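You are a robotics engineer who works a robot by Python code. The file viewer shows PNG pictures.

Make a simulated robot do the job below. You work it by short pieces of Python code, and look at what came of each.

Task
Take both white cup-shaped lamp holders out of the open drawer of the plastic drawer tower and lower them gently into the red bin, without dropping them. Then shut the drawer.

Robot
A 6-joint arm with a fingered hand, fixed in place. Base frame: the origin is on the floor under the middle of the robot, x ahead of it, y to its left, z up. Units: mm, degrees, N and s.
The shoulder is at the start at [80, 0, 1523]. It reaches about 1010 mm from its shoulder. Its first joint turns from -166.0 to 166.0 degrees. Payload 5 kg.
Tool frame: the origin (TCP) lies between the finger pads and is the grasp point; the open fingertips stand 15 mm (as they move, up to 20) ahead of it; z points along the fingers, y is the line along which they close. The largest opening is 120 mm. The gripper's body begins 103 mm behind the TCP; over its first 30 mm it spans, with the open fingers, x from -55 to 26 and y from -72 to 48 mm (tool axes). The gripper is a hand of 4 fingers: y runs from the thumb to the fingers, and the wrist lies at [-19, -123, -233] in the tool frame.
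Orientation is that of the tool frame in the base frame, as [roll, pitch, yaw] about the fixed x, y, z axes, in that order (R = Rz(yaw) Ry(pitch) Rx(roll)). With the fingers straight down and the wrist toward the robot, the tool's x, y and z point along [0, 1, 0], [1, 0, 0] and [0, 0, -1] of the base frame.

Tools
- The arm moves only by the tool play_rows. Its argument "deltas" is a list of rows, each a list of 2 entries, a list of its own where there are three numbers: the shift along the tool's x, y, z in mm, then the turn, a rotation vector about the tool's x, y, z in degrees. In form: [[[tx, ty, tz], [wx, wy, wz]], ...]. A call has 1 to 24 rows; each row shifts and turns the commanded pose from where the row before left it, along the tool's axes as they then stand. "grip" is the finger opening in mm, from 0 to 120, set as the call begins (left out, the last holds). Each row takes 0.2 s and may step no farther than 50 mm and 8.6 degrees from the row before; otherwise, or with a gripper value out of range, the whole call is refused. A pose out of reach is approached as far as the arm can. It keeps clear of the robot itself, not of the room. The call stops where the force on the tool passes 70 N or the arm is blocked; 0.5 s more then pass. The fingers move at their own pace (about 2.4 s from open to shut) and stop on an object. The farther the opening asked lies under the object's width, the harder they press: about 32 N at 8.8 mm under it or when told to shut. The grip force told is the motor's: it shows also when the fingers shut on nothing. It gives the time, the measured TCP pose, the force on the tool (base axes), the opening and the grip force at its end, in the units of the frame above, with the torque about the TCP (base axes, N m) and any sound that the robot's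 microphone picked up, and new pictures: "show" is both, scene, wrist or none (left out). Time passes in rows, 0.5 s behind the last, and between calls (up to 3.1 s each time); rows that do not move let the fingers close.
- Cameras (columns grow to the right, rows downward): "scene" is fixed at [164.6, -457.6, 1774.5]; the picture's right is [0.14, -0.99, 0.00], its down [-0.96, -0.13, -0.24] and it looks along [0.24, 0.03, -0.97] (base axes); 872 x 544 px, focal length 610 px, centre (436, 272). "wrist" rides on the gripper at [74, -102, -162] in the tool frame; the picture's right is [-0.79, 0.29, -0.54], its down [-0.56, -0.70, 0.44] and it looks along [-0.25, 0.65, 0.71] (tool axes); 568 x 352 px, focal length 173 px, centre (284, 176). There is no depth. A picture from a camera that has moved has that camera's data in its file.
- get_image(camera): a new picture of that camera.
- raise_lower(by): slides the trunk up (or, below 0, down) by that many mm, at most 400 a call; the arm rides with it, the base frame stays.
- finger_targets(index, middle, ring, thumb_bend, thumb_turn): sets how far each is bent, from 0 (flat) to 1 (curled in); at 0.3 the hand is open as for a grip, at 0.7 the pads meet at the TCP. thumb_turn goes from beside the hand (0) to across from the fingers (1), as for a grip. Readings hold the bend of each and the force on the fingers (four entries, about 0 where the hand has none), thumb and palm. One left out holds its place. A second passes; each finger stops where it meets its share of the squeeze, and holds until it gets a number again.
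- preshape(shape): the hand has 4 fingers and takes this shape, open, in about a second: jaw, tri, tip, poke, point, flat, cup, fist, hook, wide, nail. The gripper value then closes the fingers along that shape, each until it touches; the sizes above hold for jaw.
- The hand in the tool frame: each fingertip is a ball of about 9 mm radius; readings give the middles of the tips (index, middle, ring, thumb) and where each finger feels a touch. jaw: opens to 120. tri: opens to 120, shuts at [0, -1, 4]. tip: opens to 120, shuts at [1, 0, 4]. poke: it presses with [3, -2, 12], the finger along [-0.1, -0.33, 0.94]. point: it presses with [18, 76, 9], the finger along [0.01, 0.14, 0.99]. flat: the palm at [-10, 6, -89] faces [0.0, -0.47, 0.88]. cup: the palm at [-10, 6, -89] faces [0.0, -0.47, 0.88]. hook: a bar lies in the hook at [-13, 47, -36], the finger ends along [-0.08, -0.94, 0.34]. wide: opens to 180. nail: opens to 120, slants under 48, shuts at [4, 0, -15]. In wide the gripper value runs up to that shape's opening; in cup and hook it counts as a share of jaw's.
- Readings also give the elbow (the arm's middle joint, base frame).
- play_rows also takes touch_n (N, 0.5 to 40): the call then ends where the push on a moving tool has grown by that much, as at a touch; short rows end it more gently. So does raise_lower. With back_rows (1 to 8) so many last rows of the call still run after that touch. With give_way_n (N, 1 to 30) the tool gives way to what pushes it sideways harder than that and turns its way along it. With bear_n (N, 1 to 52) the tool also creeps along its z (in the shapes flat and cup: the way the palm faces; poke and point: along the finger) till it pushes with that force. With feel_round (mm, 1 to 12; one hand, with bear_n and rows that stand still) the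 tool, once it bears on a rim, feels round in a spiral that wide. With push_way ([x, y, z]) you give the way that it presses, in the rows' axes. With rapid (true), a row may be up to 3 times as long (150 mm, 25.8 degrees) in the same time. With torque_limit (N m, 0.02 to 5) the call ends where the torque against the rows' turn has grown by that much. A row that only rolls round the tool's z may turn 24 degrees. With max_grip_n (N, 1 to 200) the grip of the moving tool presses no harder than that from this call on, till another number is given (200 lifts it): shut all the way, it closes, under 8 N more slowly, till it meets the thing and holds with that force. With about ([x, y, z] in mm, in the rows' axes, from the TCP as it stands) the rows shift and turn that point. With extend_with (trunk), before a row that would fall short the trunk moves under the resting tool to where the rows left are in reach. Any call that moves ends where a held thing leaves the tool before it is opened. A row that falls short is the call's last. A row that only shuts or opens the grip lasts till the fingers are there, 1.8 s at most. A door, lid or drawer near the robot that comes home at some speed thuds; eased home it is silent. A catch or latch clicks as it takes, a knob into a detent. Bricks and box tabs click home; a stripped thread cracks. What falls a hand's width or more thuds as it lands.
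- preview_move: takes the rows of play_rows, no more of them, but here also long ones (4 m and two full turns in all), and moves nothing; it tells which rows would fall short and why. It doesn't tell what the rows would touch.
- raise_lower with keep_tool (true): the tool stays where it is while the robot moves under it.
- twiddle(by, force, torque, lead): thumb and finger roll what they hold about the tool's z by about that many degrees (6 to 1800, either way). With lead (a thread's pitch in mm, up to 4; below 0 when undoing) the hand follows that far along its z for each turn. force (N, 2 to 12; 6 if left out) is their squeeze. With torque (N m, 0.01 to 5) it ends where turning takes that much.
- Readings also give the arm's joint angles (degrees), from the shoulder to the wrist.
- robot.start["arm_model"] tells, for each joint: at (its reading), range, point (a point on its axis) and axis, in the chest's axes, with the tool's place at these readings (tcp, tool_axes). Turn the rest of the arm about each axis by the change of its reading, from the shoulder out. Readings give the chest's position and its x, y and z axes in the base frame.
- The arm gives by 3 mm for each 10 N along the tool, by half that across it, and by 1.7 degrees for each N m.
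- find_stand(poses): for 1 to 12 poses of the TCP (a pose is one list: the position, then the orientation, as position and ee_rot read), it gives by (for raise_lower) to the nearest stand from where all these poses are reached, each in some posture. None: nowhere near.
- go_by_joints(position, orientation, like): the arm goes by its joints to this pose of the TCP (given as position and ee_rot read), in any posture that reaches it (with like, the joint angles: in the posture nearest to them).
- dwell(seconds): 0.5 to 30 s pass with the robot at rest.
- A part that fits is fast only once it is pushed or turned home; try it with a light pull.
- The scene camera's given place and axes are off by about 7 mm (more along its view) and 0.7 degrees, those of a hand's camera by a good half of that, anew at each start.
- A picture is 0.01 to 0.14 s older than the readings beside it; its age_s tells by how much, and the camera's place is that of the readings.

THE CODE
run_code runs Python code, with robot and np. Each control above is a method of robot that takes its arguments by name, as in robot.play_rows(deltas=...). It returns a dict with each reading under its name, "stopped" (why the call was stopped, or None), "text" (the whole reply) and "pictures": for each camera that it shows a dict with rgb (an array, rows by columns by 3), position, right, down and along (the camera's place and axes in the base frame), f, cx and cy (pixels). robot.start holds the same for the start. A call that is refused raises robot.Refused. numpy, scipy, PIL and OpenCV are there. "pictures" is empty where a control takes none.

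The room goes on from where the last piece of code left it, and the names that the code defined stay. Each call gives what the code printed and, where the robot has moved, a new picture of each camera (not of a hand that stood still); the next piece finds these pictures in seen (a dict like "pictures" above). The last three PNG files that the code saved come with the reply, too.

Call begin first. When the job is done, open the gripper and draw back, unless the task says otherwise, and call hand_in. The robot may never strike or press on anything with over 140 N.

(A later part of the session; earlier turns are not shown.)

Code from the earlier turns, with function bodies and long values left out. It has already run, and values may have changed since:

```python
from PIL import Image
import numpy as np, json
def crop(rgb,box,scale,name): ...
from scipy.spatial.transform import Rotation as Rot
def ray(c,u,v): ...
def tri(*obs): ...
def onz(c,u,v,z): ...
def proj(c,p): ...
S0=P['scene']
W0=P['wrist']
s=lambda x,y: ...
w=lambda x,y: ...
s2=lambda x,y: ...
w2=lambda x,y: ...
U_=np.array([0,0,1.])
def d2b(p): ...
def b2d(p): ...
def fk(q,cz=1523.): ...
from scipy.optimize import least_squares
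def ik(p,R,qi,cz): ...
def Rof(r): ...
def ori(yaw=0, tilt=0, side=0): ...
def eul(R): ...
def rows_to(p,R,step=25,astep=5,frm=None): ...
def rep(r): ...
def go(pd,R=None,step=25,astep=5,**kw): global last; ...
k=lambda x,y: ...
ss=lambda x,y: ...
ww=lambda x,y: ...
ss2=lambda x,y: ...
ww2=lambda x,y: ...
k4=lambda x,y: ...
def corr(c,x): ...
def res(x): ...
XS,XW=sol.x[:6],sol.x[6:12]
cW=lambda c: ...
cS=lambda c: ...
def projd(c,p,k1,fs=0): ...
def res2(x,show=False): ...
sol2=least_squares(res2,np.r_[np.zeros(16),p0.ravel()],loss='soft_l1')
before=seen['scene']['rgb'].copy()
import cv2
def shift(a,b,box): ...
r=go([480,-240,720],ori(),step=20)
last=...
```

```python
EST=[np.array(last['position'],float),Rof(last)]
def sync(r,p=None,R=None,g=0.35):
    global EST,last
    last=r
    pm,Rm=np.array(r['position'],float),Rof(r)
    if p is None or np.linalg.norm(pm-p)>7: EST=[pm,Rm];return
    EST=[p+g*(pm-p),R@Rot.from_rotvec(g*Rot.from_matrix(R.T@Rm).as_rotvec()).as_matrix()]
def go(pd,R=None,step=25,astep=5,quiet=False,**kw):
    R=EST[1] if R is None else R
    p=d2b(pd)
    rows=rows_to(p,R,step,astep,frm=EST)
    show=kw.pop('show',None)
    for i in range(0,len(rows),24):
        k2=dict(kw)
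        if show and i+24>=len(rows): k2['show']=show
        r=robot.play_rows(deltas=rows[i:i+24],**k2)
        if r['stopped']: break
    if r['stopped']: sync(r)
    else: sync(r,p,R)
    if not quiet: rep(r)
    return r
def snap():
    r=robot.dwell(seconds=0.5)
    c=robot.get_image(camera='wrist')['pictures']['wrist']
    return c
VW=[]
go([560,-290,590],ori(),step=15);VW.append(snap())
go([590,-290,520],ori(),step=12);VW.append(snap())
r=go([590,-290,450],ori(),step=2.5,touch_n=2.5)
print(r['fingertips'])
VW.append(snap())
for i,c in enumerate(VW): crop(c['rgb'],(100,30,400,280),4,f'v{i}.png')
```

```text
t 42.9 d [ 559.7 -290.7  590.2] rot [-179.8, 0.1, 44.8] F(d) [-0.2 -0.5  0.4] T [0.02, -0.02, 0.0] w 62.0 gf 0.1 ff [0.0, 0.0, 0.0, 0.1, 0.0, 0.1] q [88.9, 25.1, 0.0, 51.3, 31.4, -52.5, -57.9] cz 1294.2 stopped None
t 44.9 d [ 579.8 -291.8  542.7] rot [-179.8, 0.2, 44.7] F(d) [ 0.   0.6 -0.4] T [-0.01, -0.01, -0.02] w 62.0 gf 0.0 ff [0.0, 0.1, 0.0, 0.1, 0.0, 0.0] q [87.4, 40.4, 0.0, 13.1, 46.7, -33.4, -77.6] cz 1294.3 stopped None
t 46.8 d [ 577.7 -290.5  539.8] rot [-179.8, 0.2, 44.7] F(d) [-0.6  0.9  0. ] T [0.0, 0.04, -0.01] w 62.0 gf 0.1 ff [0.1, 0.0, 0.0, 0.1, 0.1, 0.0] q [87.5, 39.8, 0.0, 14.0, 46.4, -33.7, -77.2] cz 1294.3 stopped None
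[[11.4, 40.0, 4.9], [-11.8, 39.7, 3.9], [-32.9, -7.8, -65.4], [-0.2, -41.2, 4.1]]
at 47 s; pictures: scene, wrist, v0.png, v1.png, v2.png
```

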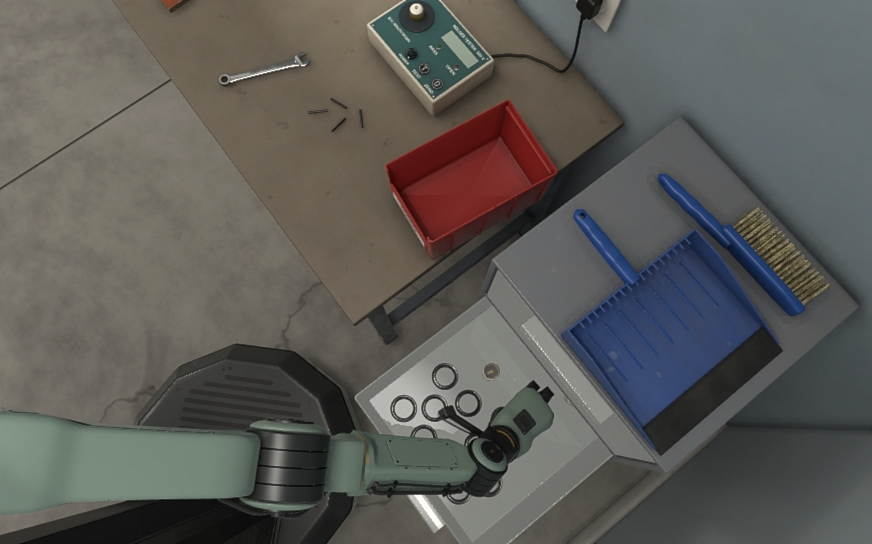

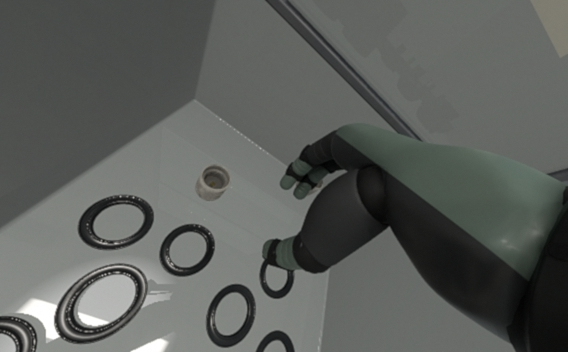

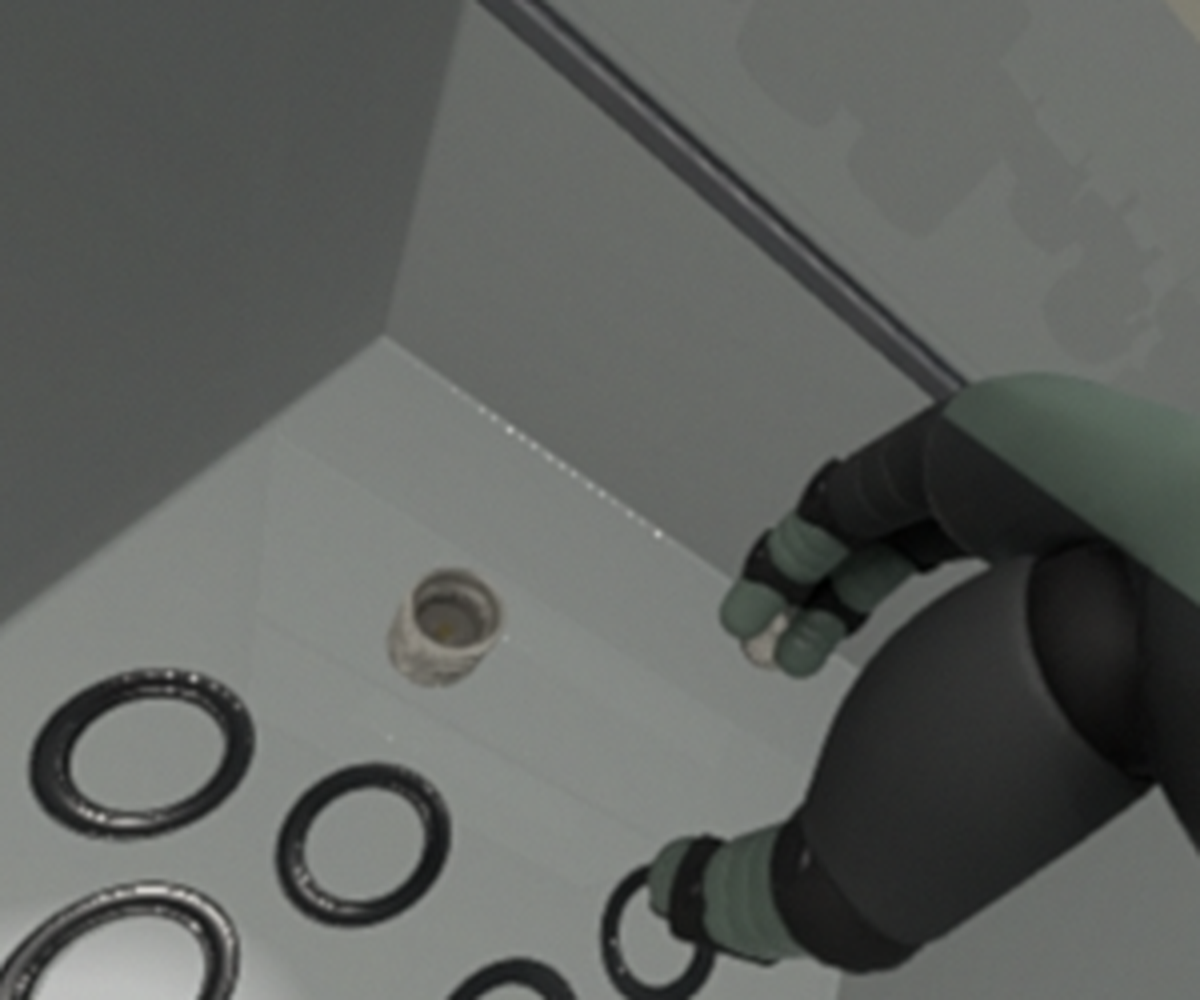

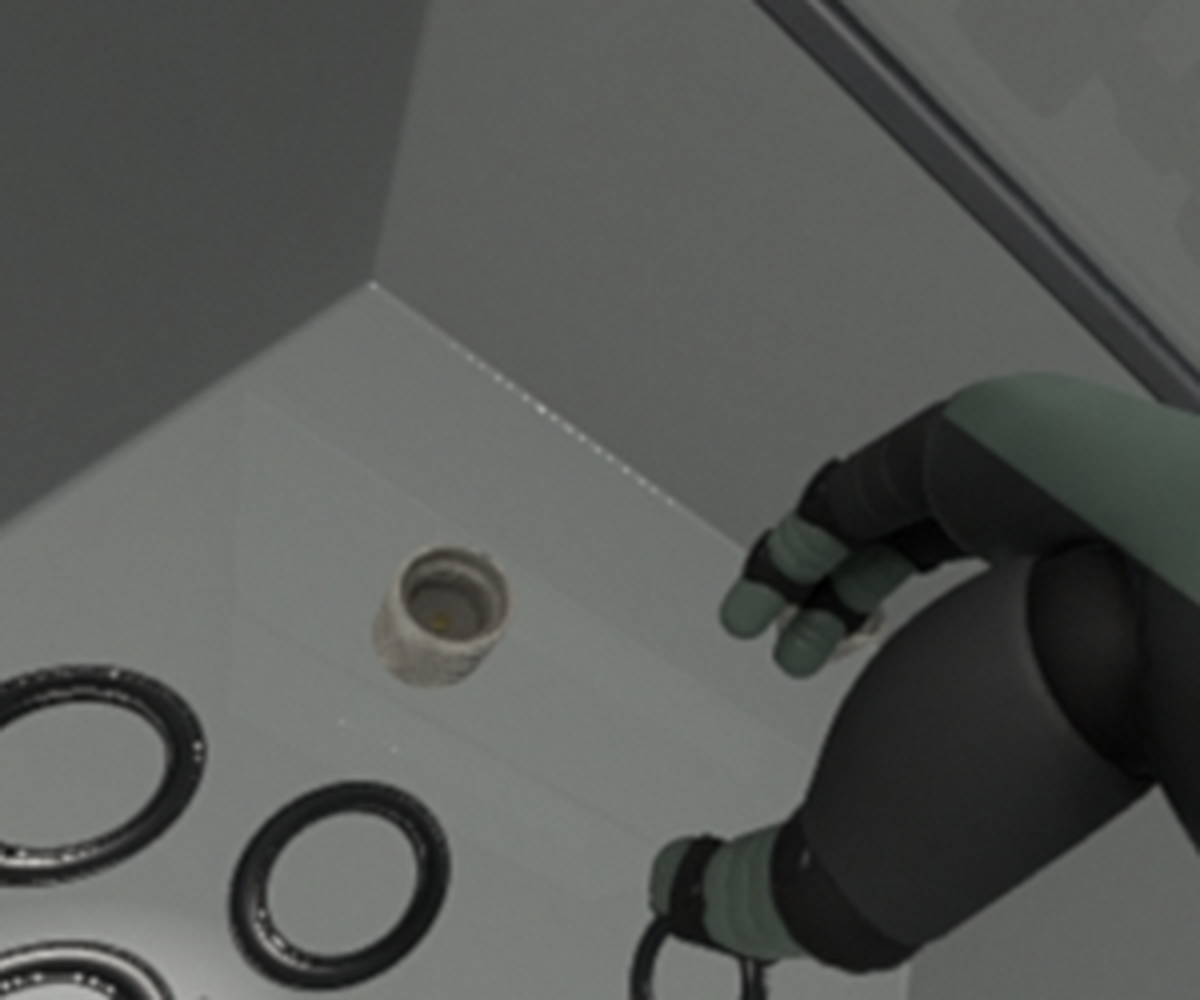

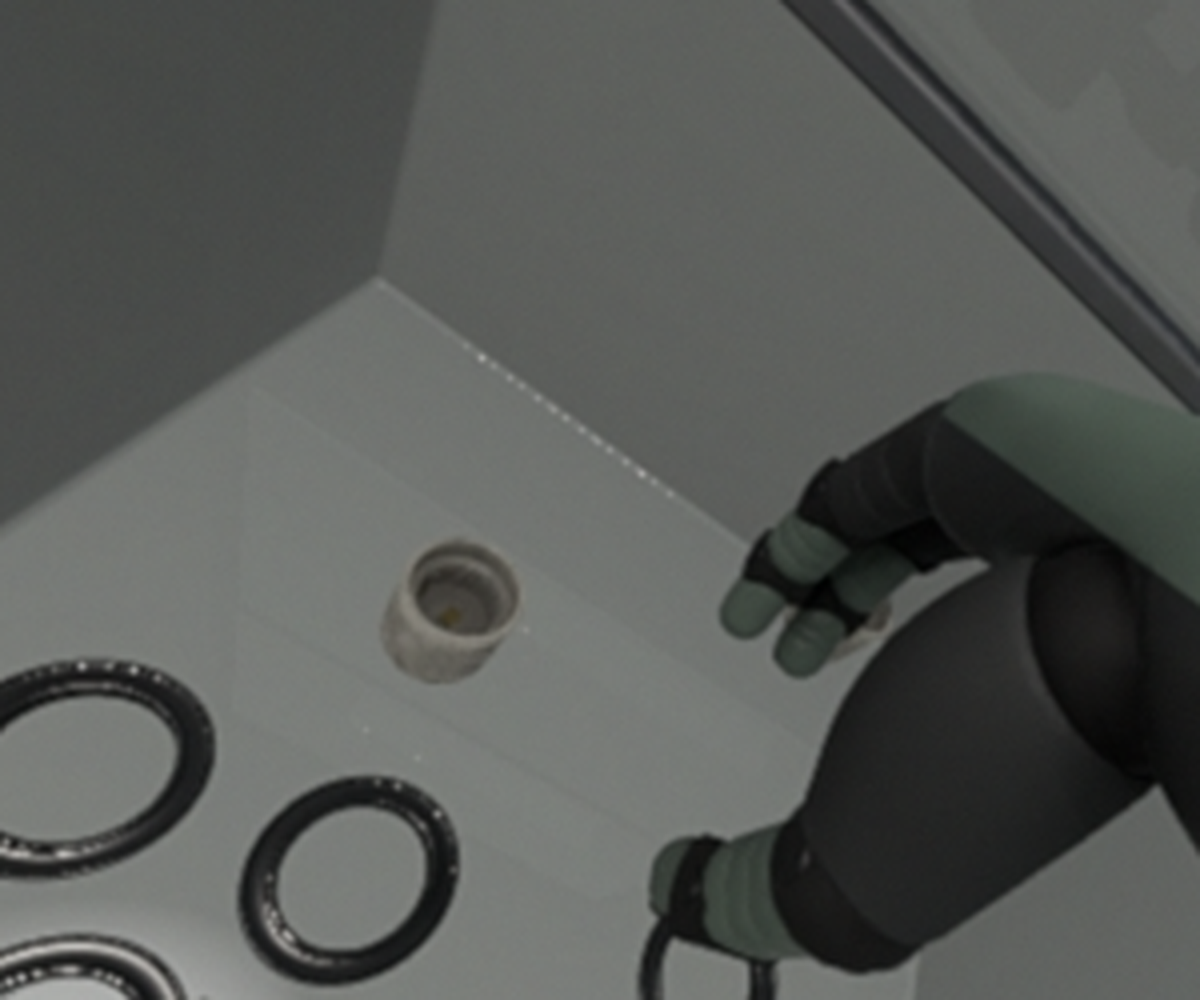

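```python
print(last['text'][-300:])
def armpts(q,cz):
    p,R,pts=fk(q,cz)
    return dict(elbow=b2d(pts[3]),fore=b2d(pts[4]),wrist=b2d(pts[5]),fl=b2d(pts[6]),cam=b2d(p+R@[74,-102,-162]))
def clear_front(q,cz,af=355,zr=662):
    a=armpts(q,cz);P0,P1=a['fore'],a['wrist']
    ts=np.linspace(0,1,50)[:,None];Q=P0+(P1-P0)*ts
    return round(float(np.min(np.hypot(Q[:,0]-af,Q[:,2]-zr))),0)
for cz in (1240,1210,1180,1150):
    for pd,R in (([590,-290,465],ori()),([593,-203,480],ori()),([709,-347,480],ori(-60,25)),([709,-347,480],ori(-45,20)),([709,-347,480],ori(-30,15))):
        q,e=ik(d2b(pd),R,last['joint angles'],cz)
        print(cz,pd,q,e,armpts(q,cz),clear_front(q,cz))
```

```text
ed as far as the arm can: row 2 (row 2: the arm is stretched; short by 5.0 mm and 0.0 degrees)
joints allow a turn about the tool's z of: [0.0, 0.0]
trunk travel left (down, up): [-573.0, 267.0]
chest position: [1.2, 0.3, 1294.3]
chest axes: [[1.0, 0.0, 0.0], [0.0, 1.0, 0.0002], [0.0, -0.0002, 1.0]]
1240 [590, -290, 465] [ 86.   39.4   0.   11.9  49.8 -28.6 -80.3] 17.6 {'elbow': array([ 274. , -132.3,  950.1]), 'fore': array([ 319.9, -172.2,  851.9]), 'wrist': array([ 455.9, -290.5,  707.4]), 'fl': array([ 498.7, -293.8,  652.2]), 'cam': array([ 480. , -200.6,  633. ])} 105.0
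1240 [593, -203, 480] [ 79.   24.5   0.   41.7  32.5 -38.9 -54.7] 0.0 {'elbow': array([225.6, -57.3, 885.7]), 'fore': array([ 295.2, -104.2,  806.4]), 'wrist': array([ 470.4, -222.4,  713.2]), 'fl': array([ 512.6, -222.4,  657.3]), 'cam': array([ 491.3, -129. ,  642.3])} 99.0
1240 [709, -347, 480] [ 77.2  39.4   0.   11.9  82.5   7.3 -50.4] 65.3 {'elbow': array([300.4, -96.8, 950.1]), 'fore': array([ 351.8, -129.2,  851.9]), 'wrist': array([ 504.4, -225.2,  707.4]), 'fl': array([ 546.1, -262. ,  664.9]), 'cam': array([ 616.9, -197.4,  679.9])} 136.0
1240 [709, -347, 480] [ 78.6  39.8   0.   12.   52.9   1.6 -36.3] 66.4 {'elbow': array([ 298.3, -103.8,  952.1]), 'fore': array([ 349.5, -137.9,  854.5]), 'wrist': array([ 500.8, -238.4,  711.6]), 'fl': array([ 546.3, -270.5,  669.2]), 'cam': array([ 601.8, -191. ,  669.7])} 136.0
1240 [709, -347, 480] [ 80.   40.7   0.   11.9  77.1  -5.2 -75.4] 70.0 {'elbow': array([ 297.9, -112.3,  956.7]), 'fore': array([ 349.5, -148.4,  859.9]), 'wrist': array([ 499.9, -253.6,  719.6]), 'fl': array([ 548. , -279.9,  676.1]), 'cam': array([ 584.1, -190.7,  663.5])} 141.0
1210 [590, -290, 465] [ 86.7  41.6   0.   11.9  46.9 -33.2 -77.2] 0.6 {'elbow': array([ 279.9, -142.2,  931.4]), 'fore': array([ 328. , -185.1,  835.6]), 'wrist': array([ 466.7, -308.7,  698.2]), 'fl': array([ 508.8, -308.8,  642.3]), 'cam': array([ 487.6, -215.3,  627.1])} 104.0
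1210 [593, -203, 480] [ 79.   21.2   0.   52.7  28.2 -45.5 -48.9] 0.0 {'elbow': array([208.4, -45.7, 844.6]), 'fore': array([286.2, -98.1, 777.2]), 'wrist': array([ 470.2, -222.3,  713.2]), 'fl': array([ 512.3, -222.3,  657.3]), 'cam': array([ 491.1, -128.9,  642.2])} 86.0
1210 [709, -347, 480] [ 77.2  40.7   0.   11.9  89.1   7.  -57.1] 44.3 {'elbow': array([ 305.9, -100.3,  926.7]), 'fore': array([ 359.2, -133.8,  829.9]), 'wrist': array([ 514.5, -231.6,  689.6]), 'fl': array([ 556.7, -268.3,  647.5]), 'cam': array([ 627.2, -203.4,  662.9])} 127.0
1210 [709, -347, 480] [ 78.8  41.3   0.   11.9  95.    0.6 -78.4] 45.7 {'elbow': array([ 303.9, -108.8,  929.8]), 'fore': array([ 357. , -144.4,  833.7]), 'wrist': array([ 510.8, -247.3,  695.3]), 'fl': array([ 556.9, -279.1,  653.3]), 'cam': array([ 611.9, -199.2,  654.5])} 129.0
1210 [709, -347, 480] [ 80.4  42.3   0.   11.9  66.3  -6.8 -64.6] 50.1 {'elbow': array([ 303.1, -118.5,  935.1]), 'fore': array([ 356.6, -156.5,  840.1]), 'wrist': array([ 509.3, -265. ,  704.9]), 'fl': array([ 558.1, -290.4,  661.6]), 'cam': array([ 593.3, -200.8,  650. ])} 134.0
1180 [590, -290, 465] [ 86.7  31.4   0.   38.1  34.1 -45.6 -60.8] 0.0 {'elbow': array([ 239.5, -106.2,  852.8]), 'fore': array([ 305.4, -165. ,  778.5]), 'wrist': array([ 467. , -309. ,  697.6]), 'fl': array([ 509.1, -309. ,  641.6]), 'cam': array([ 487.8, -215.6,  626.6])} 82.0
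1180 [593, -203, 480] [ 79.   19.2   0.   61.   25.6 -51.2 -45. ] 0.0 {'elbow': array([197.7, -38.5, 808.4]), 'fore': array([281.1, -94.7, 751.8]), 'wrist': array([ 469.9, -222.1,  712.4]), 'fl': array([ 512. , -222.1,  656.5]), 'cam': array([ 490.8, -128.6,  641.5])} 73.0
1180 [709, -347, 480] [ 77.3  42.2   0.   11.9  98.7   6.9 -66.7] 23.8 {'elbow': array([ 311.8, -104.6,  904.5]), 'fore': array([ 367.1, -139.6,  809.4]), 'wrist': array([ 525.4, -239.6,  673.9]), 'fl': array([ 567.8, -276.3,  632.2]), 'cam': array([ 638.2, -211.4,  647.9])} 120.0
1180 [709, -347, 480] [79.1 42.9  0.  11.9 11.  -1.6  5.5] 25.7 {'elbow': array([ 309.4, -114.4,  908.3]), 'fore': array([ 364.5, -151.8,  814. ]), 'wrist': array([ 520.9, -257.7,  680.8]), 'fl': array([ 567.5, -288.8,  638.9]), 'cam': array([ 621.8, -208.5,  640.9])} 122.0
1180 [709, -347, 480] [ 80.8  44.    0.   11.9  58.1  -8.9 -56.4] 31.1 {'elbow': array([ 308.4, -124.9,  914.2]), 'fore': array([ 363.9, -164.9,  821.2]), 'wrist': array([ 519. , -276.8,  691.6]), 'fl': array([ 568.2, -301. ,  648.1]), 'cam': array([ 602.4, -210.8,  637.8])} 128.0
1150 [590, -290, 465] [ 86.7  28.3   0.   49.1  30.5 -52.2 -55.3] 0.0 {'elbow': array([226. , -94.2, 810. ]), 'fore': array([ 299. , -159.2,  748.6]), 'wrist': array([ 467.3, -309.3,  698.2]), 'fl': array([ 509.5, -309.3,  642.3]), 'cam': array([ 488.2, -215.9,  627.2])} 67.0
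1150 [593, -203, 480] [ 81.9  51.    0.    2.   43.1 -42.9 -69. ] 64.1 {'elbow': array([ 328.9, -147.7,  924. ]), 'fore': array([ 379.8, -185.9,  827.7]), 'wrist': array([ 527.3, -296.8,  688.6]), 'fl': array([ 562.9, -282.8,  630. ]), 'cam': array([ 531.8, -191. ,  633.9])} 138.0
1150 [709, -347, 480] [ 77.4  43.9   0.   11.9 112.2   7.  -80.4] 3.9 {'elbow': array([ 318.3, -109.4,  883.6]), 'fore': array([ 375.9, -145.9,  790.5]), 'wrist': array([ 537.3, -248.3,  660.6]), 'fl': array([ 580. , -284.8,  618.9]), 'cam': array([ 650.1, -219.7,  634.9])} 113.0
1150 [709, -347, 480] [79.5 44.6  0.  11.9 21.4 -3.9 -5. ] 6.4 {'elbow': array([ 314.7, -120.7,  887.4]), 'fore': array([ 371.9, -160. ,  795.2]), 'wrist': array([ 530.7, -269.1,  667.6]), 'fl': array([ 577.6, -299.3,  625.4]), 'cam': array([ 631.1, -218.5,  628.3])} 114.0
1150 [709, -347, 480] [ 81.4  45.9   0.   11.9  51.7 -11.8 -50. ] 13.0 {'elbow': array([ 313.4, -132.6,  894.6]), 'fore': array([ 370.9, -175. ,  803.9]), 'wrist': array([ 528.3, -291.1,  680.8]), 'fl': array([ 577.8, -313.7,  636.8]), 'cam': array([ 610.5, -222.8,  628.2])} 122.0
at 47 s; pictures: none, as the robot has not moved
```

```python
go([570,-285,560],ori(),step=10)
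r=robot.raise_lower(by=-105,keep_tool=True);sync(r);rep(r)
go([585,-285,510],ori(),step=10);VW.append(snap())
r=go([585,-285,450],ori(),step=2.5,touch_n=2.5)
print(r['fingertips'])
VW.append(snap())
for i,c in enumerate(VW[-2:]): crop(c['rgb'],(100,30,400,280),4,f'v{i}.png')
```

```text
t 48.4 d [ 569.9 -285.   560.2] rot [-179.8, 0.2, 44.7] F(d) [ 0.2 -0.6 -0.2] T [0.02, -0.02, -0.01] w 62.0 gf 0.0 ff [0.0, 0.0, 0.0, 0.1, 0.1, 0.0] q [87.7, 29.0, 0.0, 39.2, 34.9, -44.8, -62.5] cz 1294.3 stopped None
t 50.5 d [ 569.9 -285.2  560.4] rot [-179.8, 0.2, 44.7] F(d) [ 0.2 -1.2 -0.6] T [-0.01, -0.02, -0.03] w 62.0 gf 0.0 ff [0.0, 0.1, 0.0, 0.0, 0.0, 0.0] q [87.7, 22.5, 0.0, 67.9, 26.6, -64.1, -48.6] cz 1190.4 stopped None
t 52.0 d [ 584.9 -285.5  509.2] rot [179.8, 0.1, 45.4] F(d) [ 0.4  0.9 -0.4] T [0.01, -0.02, -0.01] w 62.0 gf 0.0 ff [0.0, 0.0, 0.0, 0.0, 0.0, 0.0] q [86.6, 26.3, 0.0, 53.1, 29.7, -53.9, -54.3] cz 1190.4 stopped None
t 57.1 d [ 586.4 -283.9  462. ] rot [179.9, 0.1, 45.4] F(d) [-0.5  0.5  0.8] T [0.05, 0.02, 0.0] w 62.2 gf 0.0 ff [0.1, 0.1, 0.0, 0.1, 0.8, 0.0] q [86.5, 31.1, 0.0, 36.4, 35.3, -43.7, -62.6] cz 1190.4 stopped stopped in row 21: the force on the tool changed by as much as was asked; the commanded pose now lies on the row's line, as far along as the tool got
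[[11.4, 40.0, 4.9], [-12.0, 40.1, 5.2], [-32.9, -7.8, -65.4], [-0.2, -41.2, 4.1]]
at 58 s; pictures: scene, wrist, v0.png, v1.png
```

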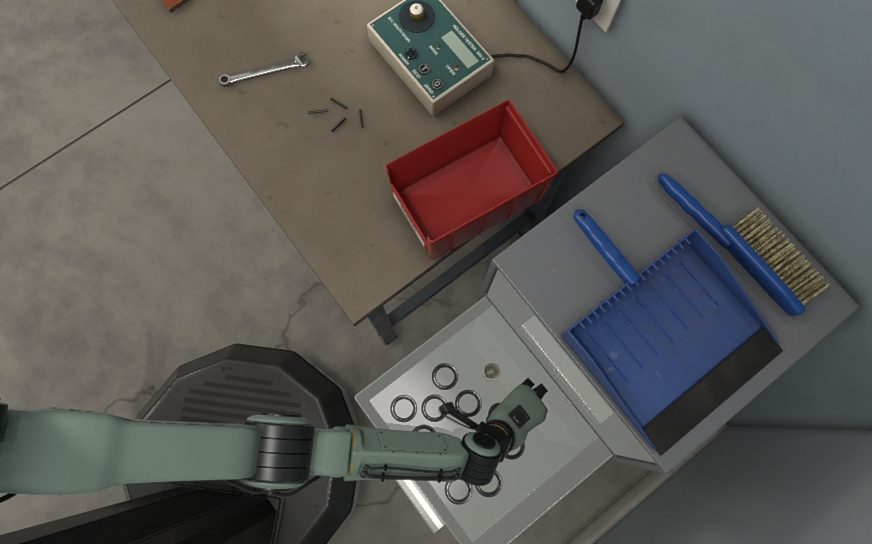

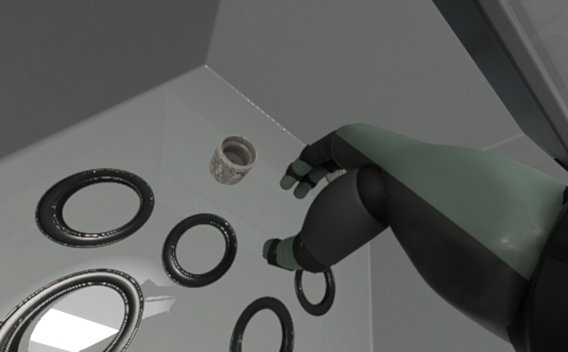

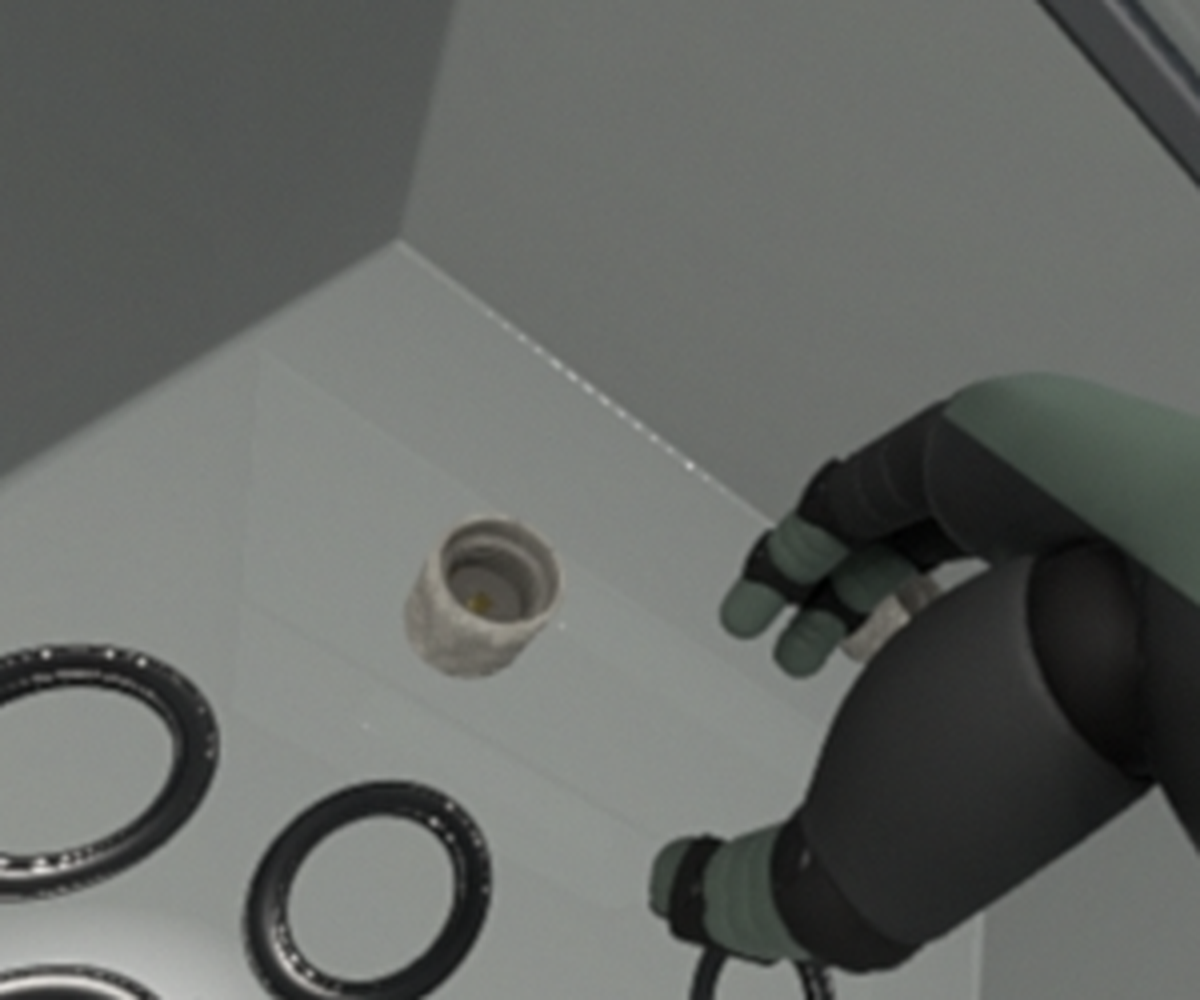

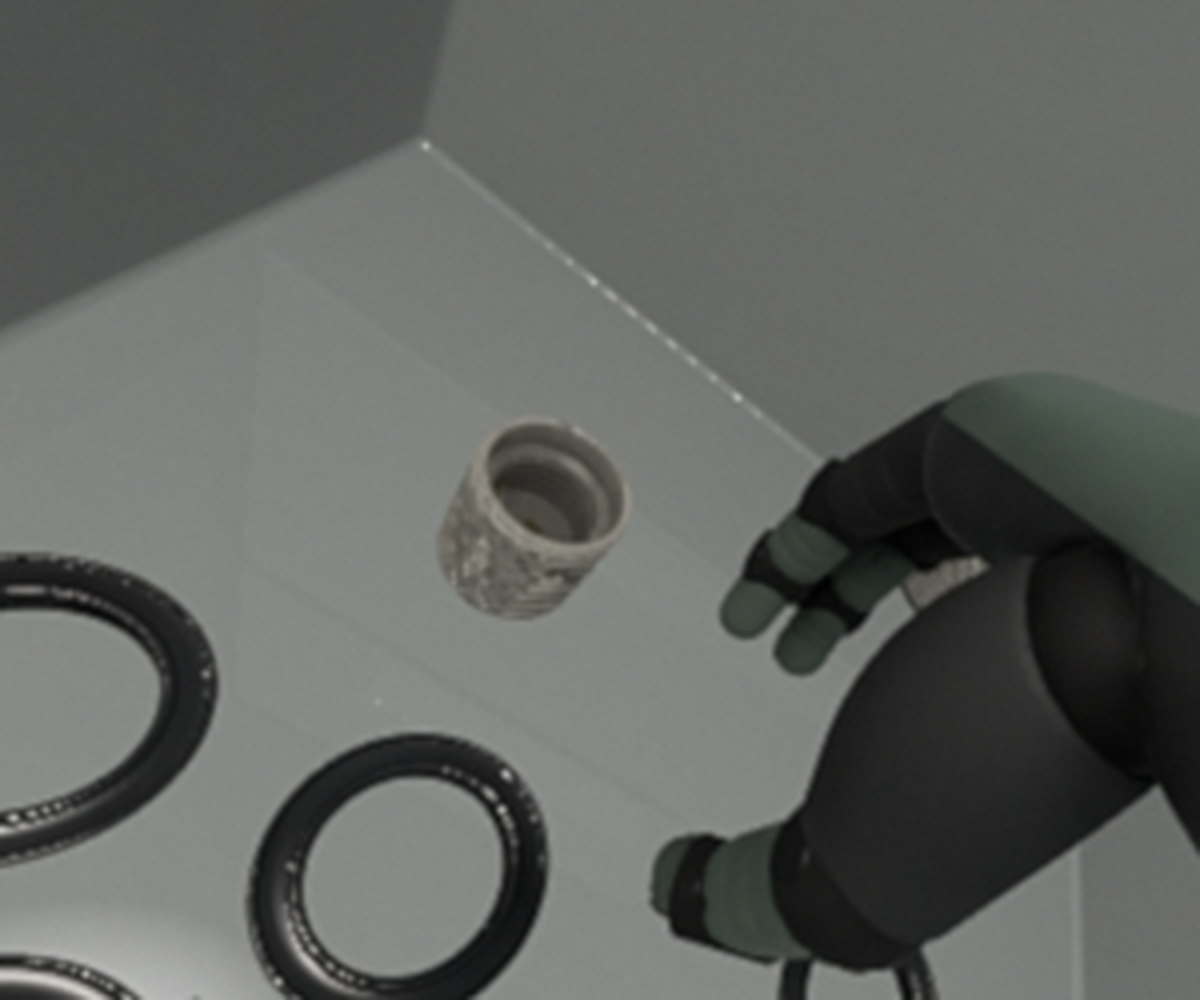

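```python
go([585,-285,520],ori(),step=10)
# camera in tool frame
R00=Rof(robot.start);p00=np.array(robot.start['position'])
CT=dict(W0);CT['position']=R00.T@(W0['position']-p00)
for k_ in ('right','down','along'): CT[k_]=R00.T@W0[k_]
print(CT['position'])
tips={(11.4,40,4.9):(286.3,183.3),(-12,40,5):(300,192.5)}
for X in (np.zeros(6),XW,sol2.x[6:12]):
    print([ (proj(corr(CT,X),p)-uv).round(1) for p,uv in tips.items()])
kv=lambda x,y:(100+x/4,30+y/4)
o2={'h1':[kv(456,610),kv(455,595),kv(463,587),kv(499,569),kv(552,486)],
    'c':[kv(385,336),kv(373,286),kv(379,278),kv(399,241),kv(425,145)]}
rim=[[(456,567),(505,612),(460,652),(408,605)],
     [(455,545),(511,597),(458,645),(398,590)],
     [(462,536),(520,592),(468,638),(406,583)],
     [(490,513),(564,580),(510,624),(436,560)],
     [(535,418),(630,497),(570,555),(478,475)]]
bot=[[(388,645),(432,686),(400,672)],[(374,632),(428,687),(390,670)],[(381,625),(437,682),(397,664)],[(405,615),(470,678),(425,660)],[(438,548),(520,618),(465,597)]]
def circ(c,cen,r,n=180):
    t=np.linspace(0,2*np.pi,n)
    Pp=np.array(cen)+r*np.stack([np.cos(t),np.sin(t),0*t],1)
    q=Pp-c['position'];z=q@c['along']
    return np.stack([c['cx']+c['f']*(q@c['right'])/z,c['cy']+c['f']*(q@c['down'])/z],1)
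def sd(poly,uv):
    return cv2.pointPolygonTest((poly*100).astype(np.float32),(float(uv[0]*100),float(uv[1]*100)),True)/100
def res3(x):
    X=x[:6];out=[X[:3]/3,X[3:]/.3]
    cen=d2b([x[6],x[7],0]);zt,r=x[8],x[9];zf=x[10];cor=d2b([x[11],x[12],zf])
    out.append([(zf-448)/1.5])
    for p,uv in tips.items(): out.append((proj(corr(CT,X),p)-uv)/.7)
    for i,c in enumerate(VW):
        e=x[13+6*i:19+6*i];out+= [e[:3]/1.2,e[3:]/.2]
        cc=corr(c,X+e)
        out.append((proj(cc,cor)-o2['c'][i])/.5)
        T=circ(cc,cen+U_*zt,r);Bm=circ(cc,cen+U_*zf,r)
        out.append([sd(T,kv(*p))/.4 for p in rim[i]]);out.append([sd(Bm,kv(*p))/.5 for p in bot[i]])
    return np.concatenate(out)
x0=np.r_[np.zeros(6),593,-203,495,19,448,743,-90,np.zeros(30)]
s3=least_squares(res3,x0,diff_step=None,x_scale=1,jac=lambda x:np.stack([(res3(x+0.05*np.eye(len(x))[i])-res3(x-0.05*np.eye(len(x))[i]))/.1 for i in range(len(x))],1),max_nfev=30)
print(s3.x[:13].round(2),np.sqrt(np.mean(s3.fun**2)))
```

```text
t 59.3 d [ 582.8 -285.7  520.5] rot [179.7, -0.1, 44.9] F(d) [ 1.1  0.6 -0.3] T [0.0, 0.0, 0.01] w 62.1 gf 0.1 ff [0.0, 0.0, 0.0, 0.0, 0.1, 0.1] q [87.0, 25.4, 0.0, 56.5, 29.3, -56.0, -52.7] cz 1190.4 stopped None
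[  73.4 -101.6 -161.5]
[array([-2.7, -0.1]), array([-2.8,  0.2])]
[array([-5. ,  0.9]), array([-4.8,  1.4])]
[array([-3.5,  3.6]), array([-3.5,  3.9])]
[  -3.12   -0.21    0.92   -0.11   -0.1    -0.13  597.76 -201.59  488.43
   18.65  448.32  729.75  -88.44] 0.7226326672733857
at 59 s; pictures: scene, wrist
```

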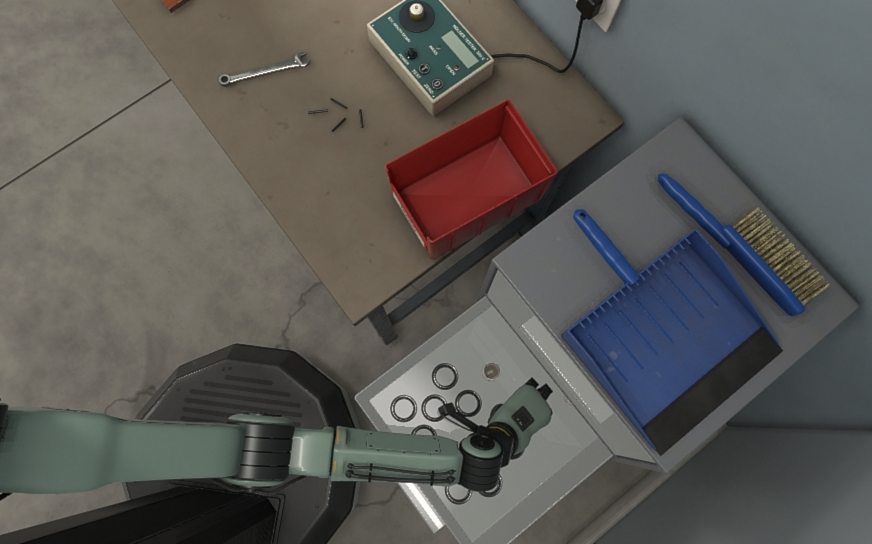

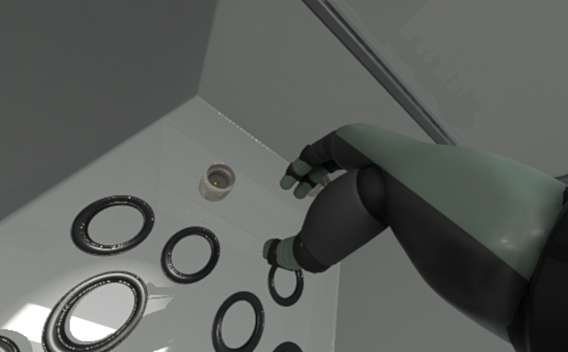

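```python
XW=s3.x[:6].copy()
def overlay(c,cen_d,r,zs,name,box=(200,100,380,300),sc=5,X=None):
    cc=corr(c,XW if X is None else X)
    im=np.array(Image.fromarray(c['rgb']).crop(box).resize(((box[2]-box[0])*sc,(box[3]-box[1])*sc),Image.LANCZOS))
    im=np.clip(im.astype(float)*1.4,0,255).astype(np.uint8)
    for z in zs:
        for p in circ(cc,d2b([cen_d[0],cen_d[1],z]),r,40):
            cv2.circle(im,(int((p[0]-box[0])*sc),int((p[1]-box[1])*sc)),1,(255,0,0),-1)
    Image.fromarray(im).save(name)
go([596,-202,520],ori(),step=12,touch_n=5)
c=snap();overlay(c,(597.7,-201.6),18.65,(448.3,488.4),'a.png')
```

```text
t 63.1 d [ 597.4 -201.9  521. ] rot [179.7, -0.1, 44.9] F(d) [-0.4  0.2 -0.1] T [-0.01, 0.01, 0.0] w 62.1 gf 0.0 ff [0.1, 0.1, 0.0, 0.1, 0.0, 0.0] q [78.8, 18.4, 0.0, 67.5, 24.0, -55.9, -41.8] cz 1190.4 stopped None
at 64 s; pictures: scene, wrist, a.png
```

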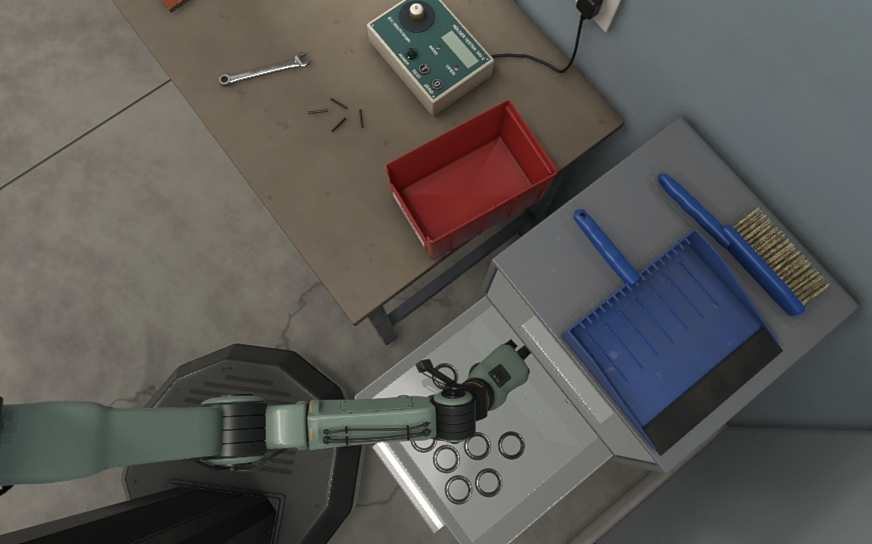

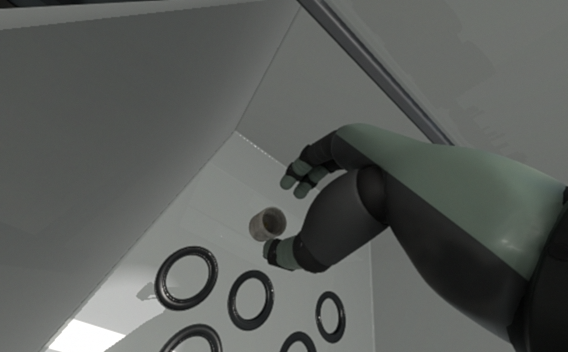

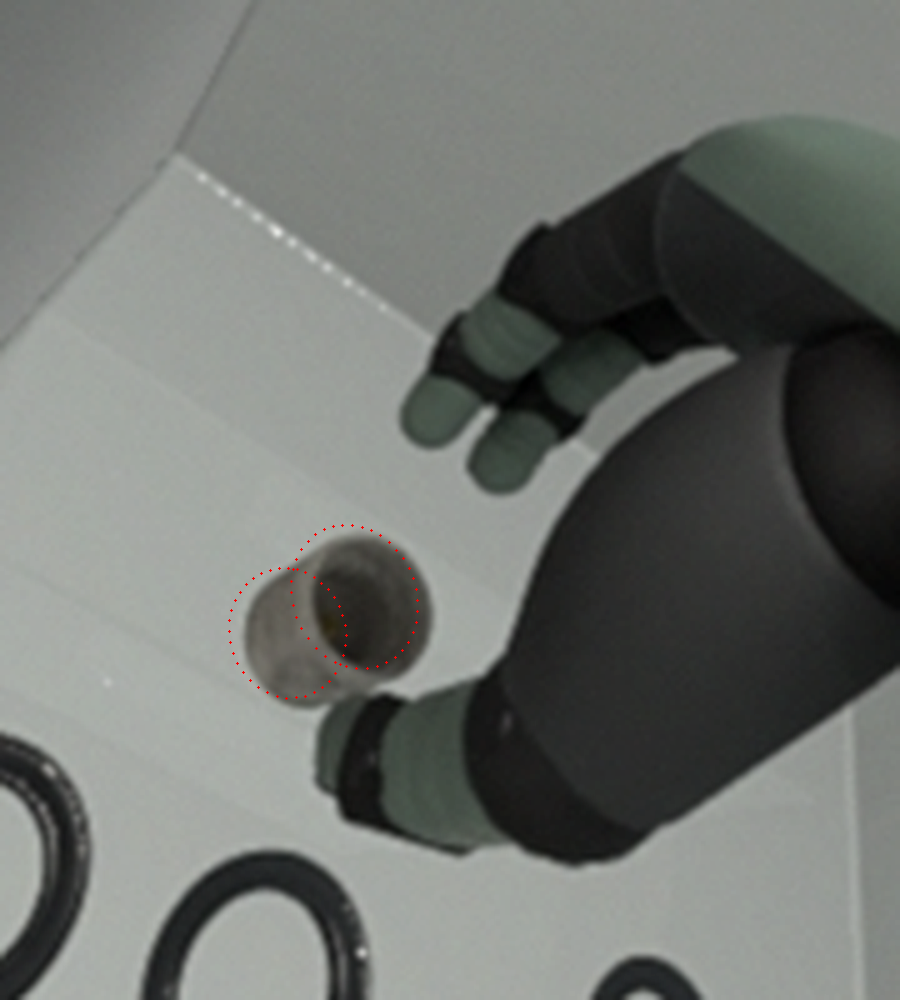

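```python
kk=lambda x,y:(200+x/5,100+y/5)
print(b2d(onz(corr(c,XW),*kk(369,608),488.4)),b2d(onz(c,*kk(369,608),488.4)))
print(b2d(onz(corr(c,XW),*kk(177,155),448.3)))
go([597,-206,505],ori(),step=5,touch_n=3)
r=go([597,-206,474],ori(),step=3,touch_n=2.5)
c=snap();overlay(c,(597,-206),18.65,(448.3,488.4),'a.png')
```

```text
[ 596.1 -206.1  488.4] [ 598.  -209.4  488.4]
[730.2 -91.5 448.3]
t 64.8 d [ 598.7 -208.5  506.9] rot [-179.6, -0.1, 44.7] F(d) [-0.4 -0.4  0.3] T [-0.03, 0.01, 0.0] w 62.1 gf 0.0 ff [0.0, 0.0, 0.0, 0.0, 0.0, 0.0] q [78.9, 19.9, 0.0, 62.9, 24.4, -53.6, -43.1] cz 1190.4 stopped None
t 67.7 d [ 596.4 -206.2  475.1] rot [-179.6, -0.1, 44.7] F(d) [-0.8 -0.6 -0.8] T [-0.02, 0.0, 0.01] w 62.1 gf 0.0 ff [0.1, 0.1, 0.0, 0.0, 0.0, 0.1] q [78.9, 21.2, 0.0, 55.2, 26.6, -47.9, -46.7] cz 1190.4 stopped None
at 68 s; pictures: scene, wrist, a.png
```

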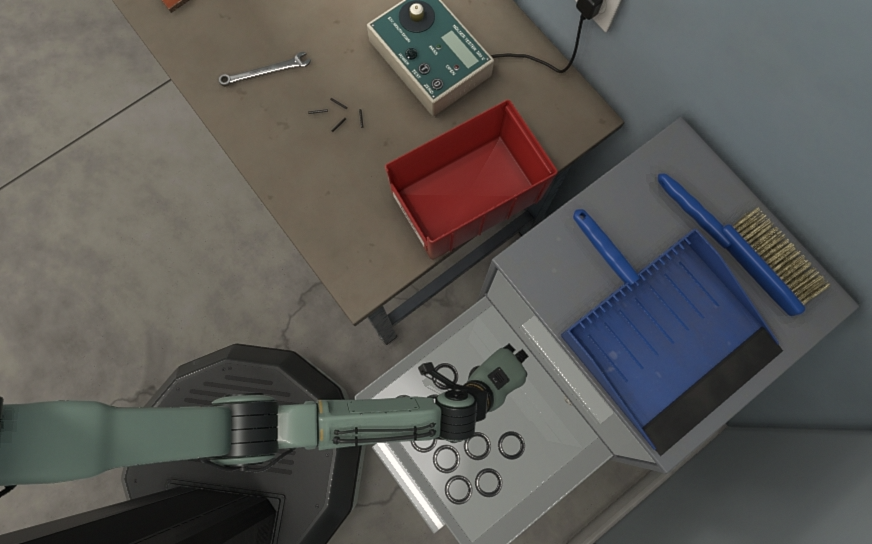

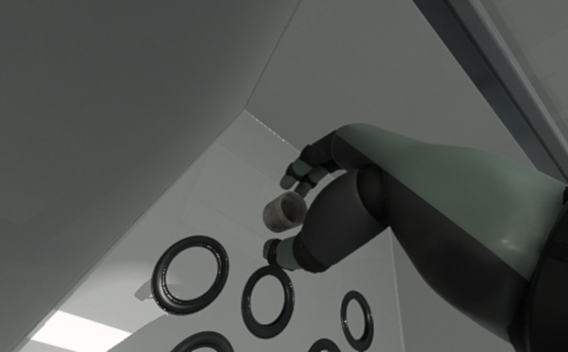

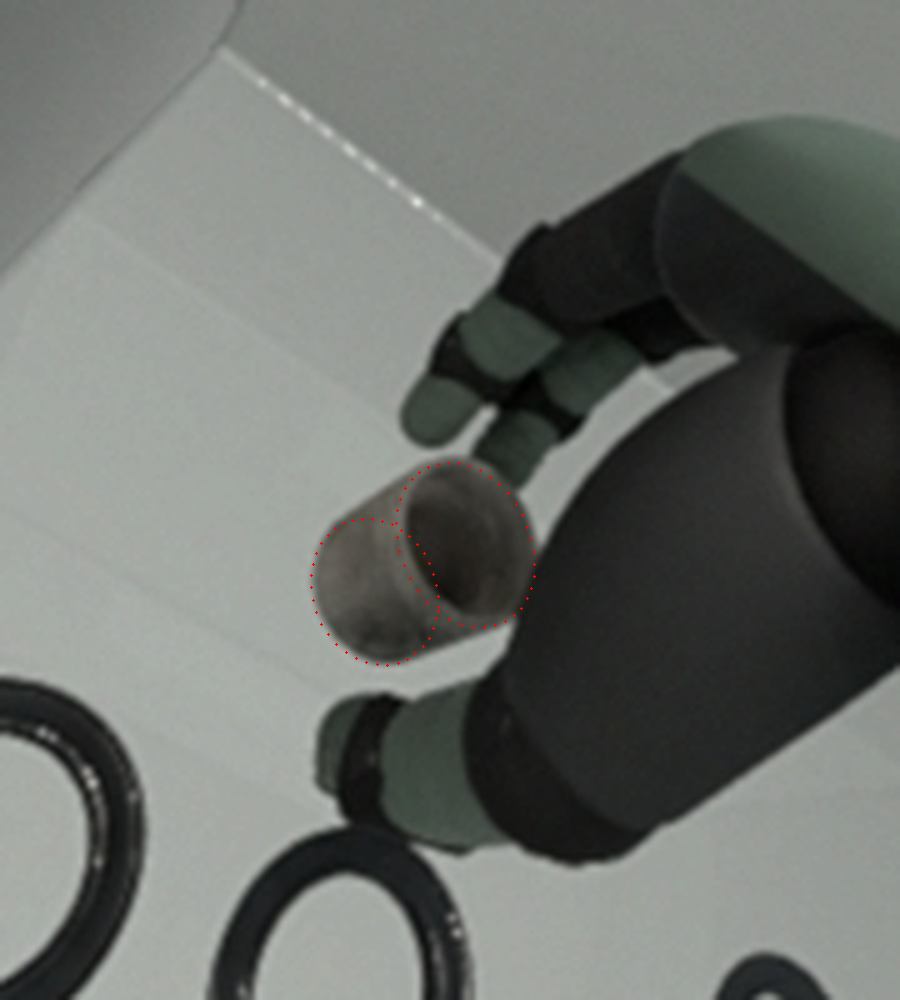

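```python
Z=[[0,0,0],[0,0,0]]
r=robot.play_rows(deltas=[Z]*6,grip=0,max_grip_n=12);last=r;rep(r);print(r['fingertips'])
r=robot.dwell(seconds=0.6);last=r;rep(r);print(r['text'])
c=snap();overlay(c,(597,-206),18.65,(448.3,488.4),'a.png')
```

```text
t 71.1 d [ 596.4 -206.2  475.1] rot [-179.6, -0.1, 44.7] F(d) [ 0.3 -0.1 -0.4] T [0.02, 0.01, 0.01] w 29.5 gf 9.4 ff [5.2, 4.5, 0.1, 0.0, 9.6, 0.0] q [78.9, 21.2, 0.0, 55.2, 26.6, -47.9, -46.7] cz 1190.4 stopped None
[[11.3, 23.1, 5.0], [-11.1, 22.3, 4.4], [-32.8, -4.3, -78.9], [-0.2, -27.8, 3.2]]
t 71.7 d [ 596.4 -206.2  475.1] rot [-179.6, -0.1, 44.7] F(d) [ 0.1  0.  -0.1] T [0.0, -0.02, -0.01] w 29.5 gf 9.3 ff [5.2, 4.6, 0.0, 0.0, 9.7, 0.0] q [78.9, 21.2, 0.0, 55.2, 26.6, -47.9, -46.7] cz 1190.4 stopped None
t: 71.7
position: [275.9, -567.5, 475.1]
ee_rot: [-179.6, -0.1, 44.7]
ft_force: [0.1, -0.1, -0.1]
mean force: [0.01, -0.06, -0.24]
wrist_torque: [0.0, -0.02, -0.01]
gripper_width: 29.5
gripper_force: 9.3
shape: tri
bend: [0.61, 0.61, 1.0, 0.59, 1.0]
finger forces: [5.2, 4.6, 0.0, 0.0, 9.7, 0.0]
fingertips: [[11.3, 23.1, 5.0], [-11.1, 22.3, 4.4], [-32.8, -4.3, -78.9], [-0.2, -27.8, 3.2]]
touch: [[7.7, 16.9, 4.8], [-8.7, 16.3, 5.0], -, [-0.2, -19.9, 3.2]]
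joint angles: [78.9, 21.2, 0.0, 55.2, 26.6, -47.9, -46.7]
elbow: [113.8, -180.0, 823.3]
trunk travel left (down, up): [-470.0, 370.0]
chest position: [-0.4, 0.5, 1190.4]
chest axes: [[1.0, 0.0, 0.0], [0.0, 1.0, 0.0002], [0.0, -0.0002, 1.0]]
at 72 s; pictures: scene, wrist, a.png
```

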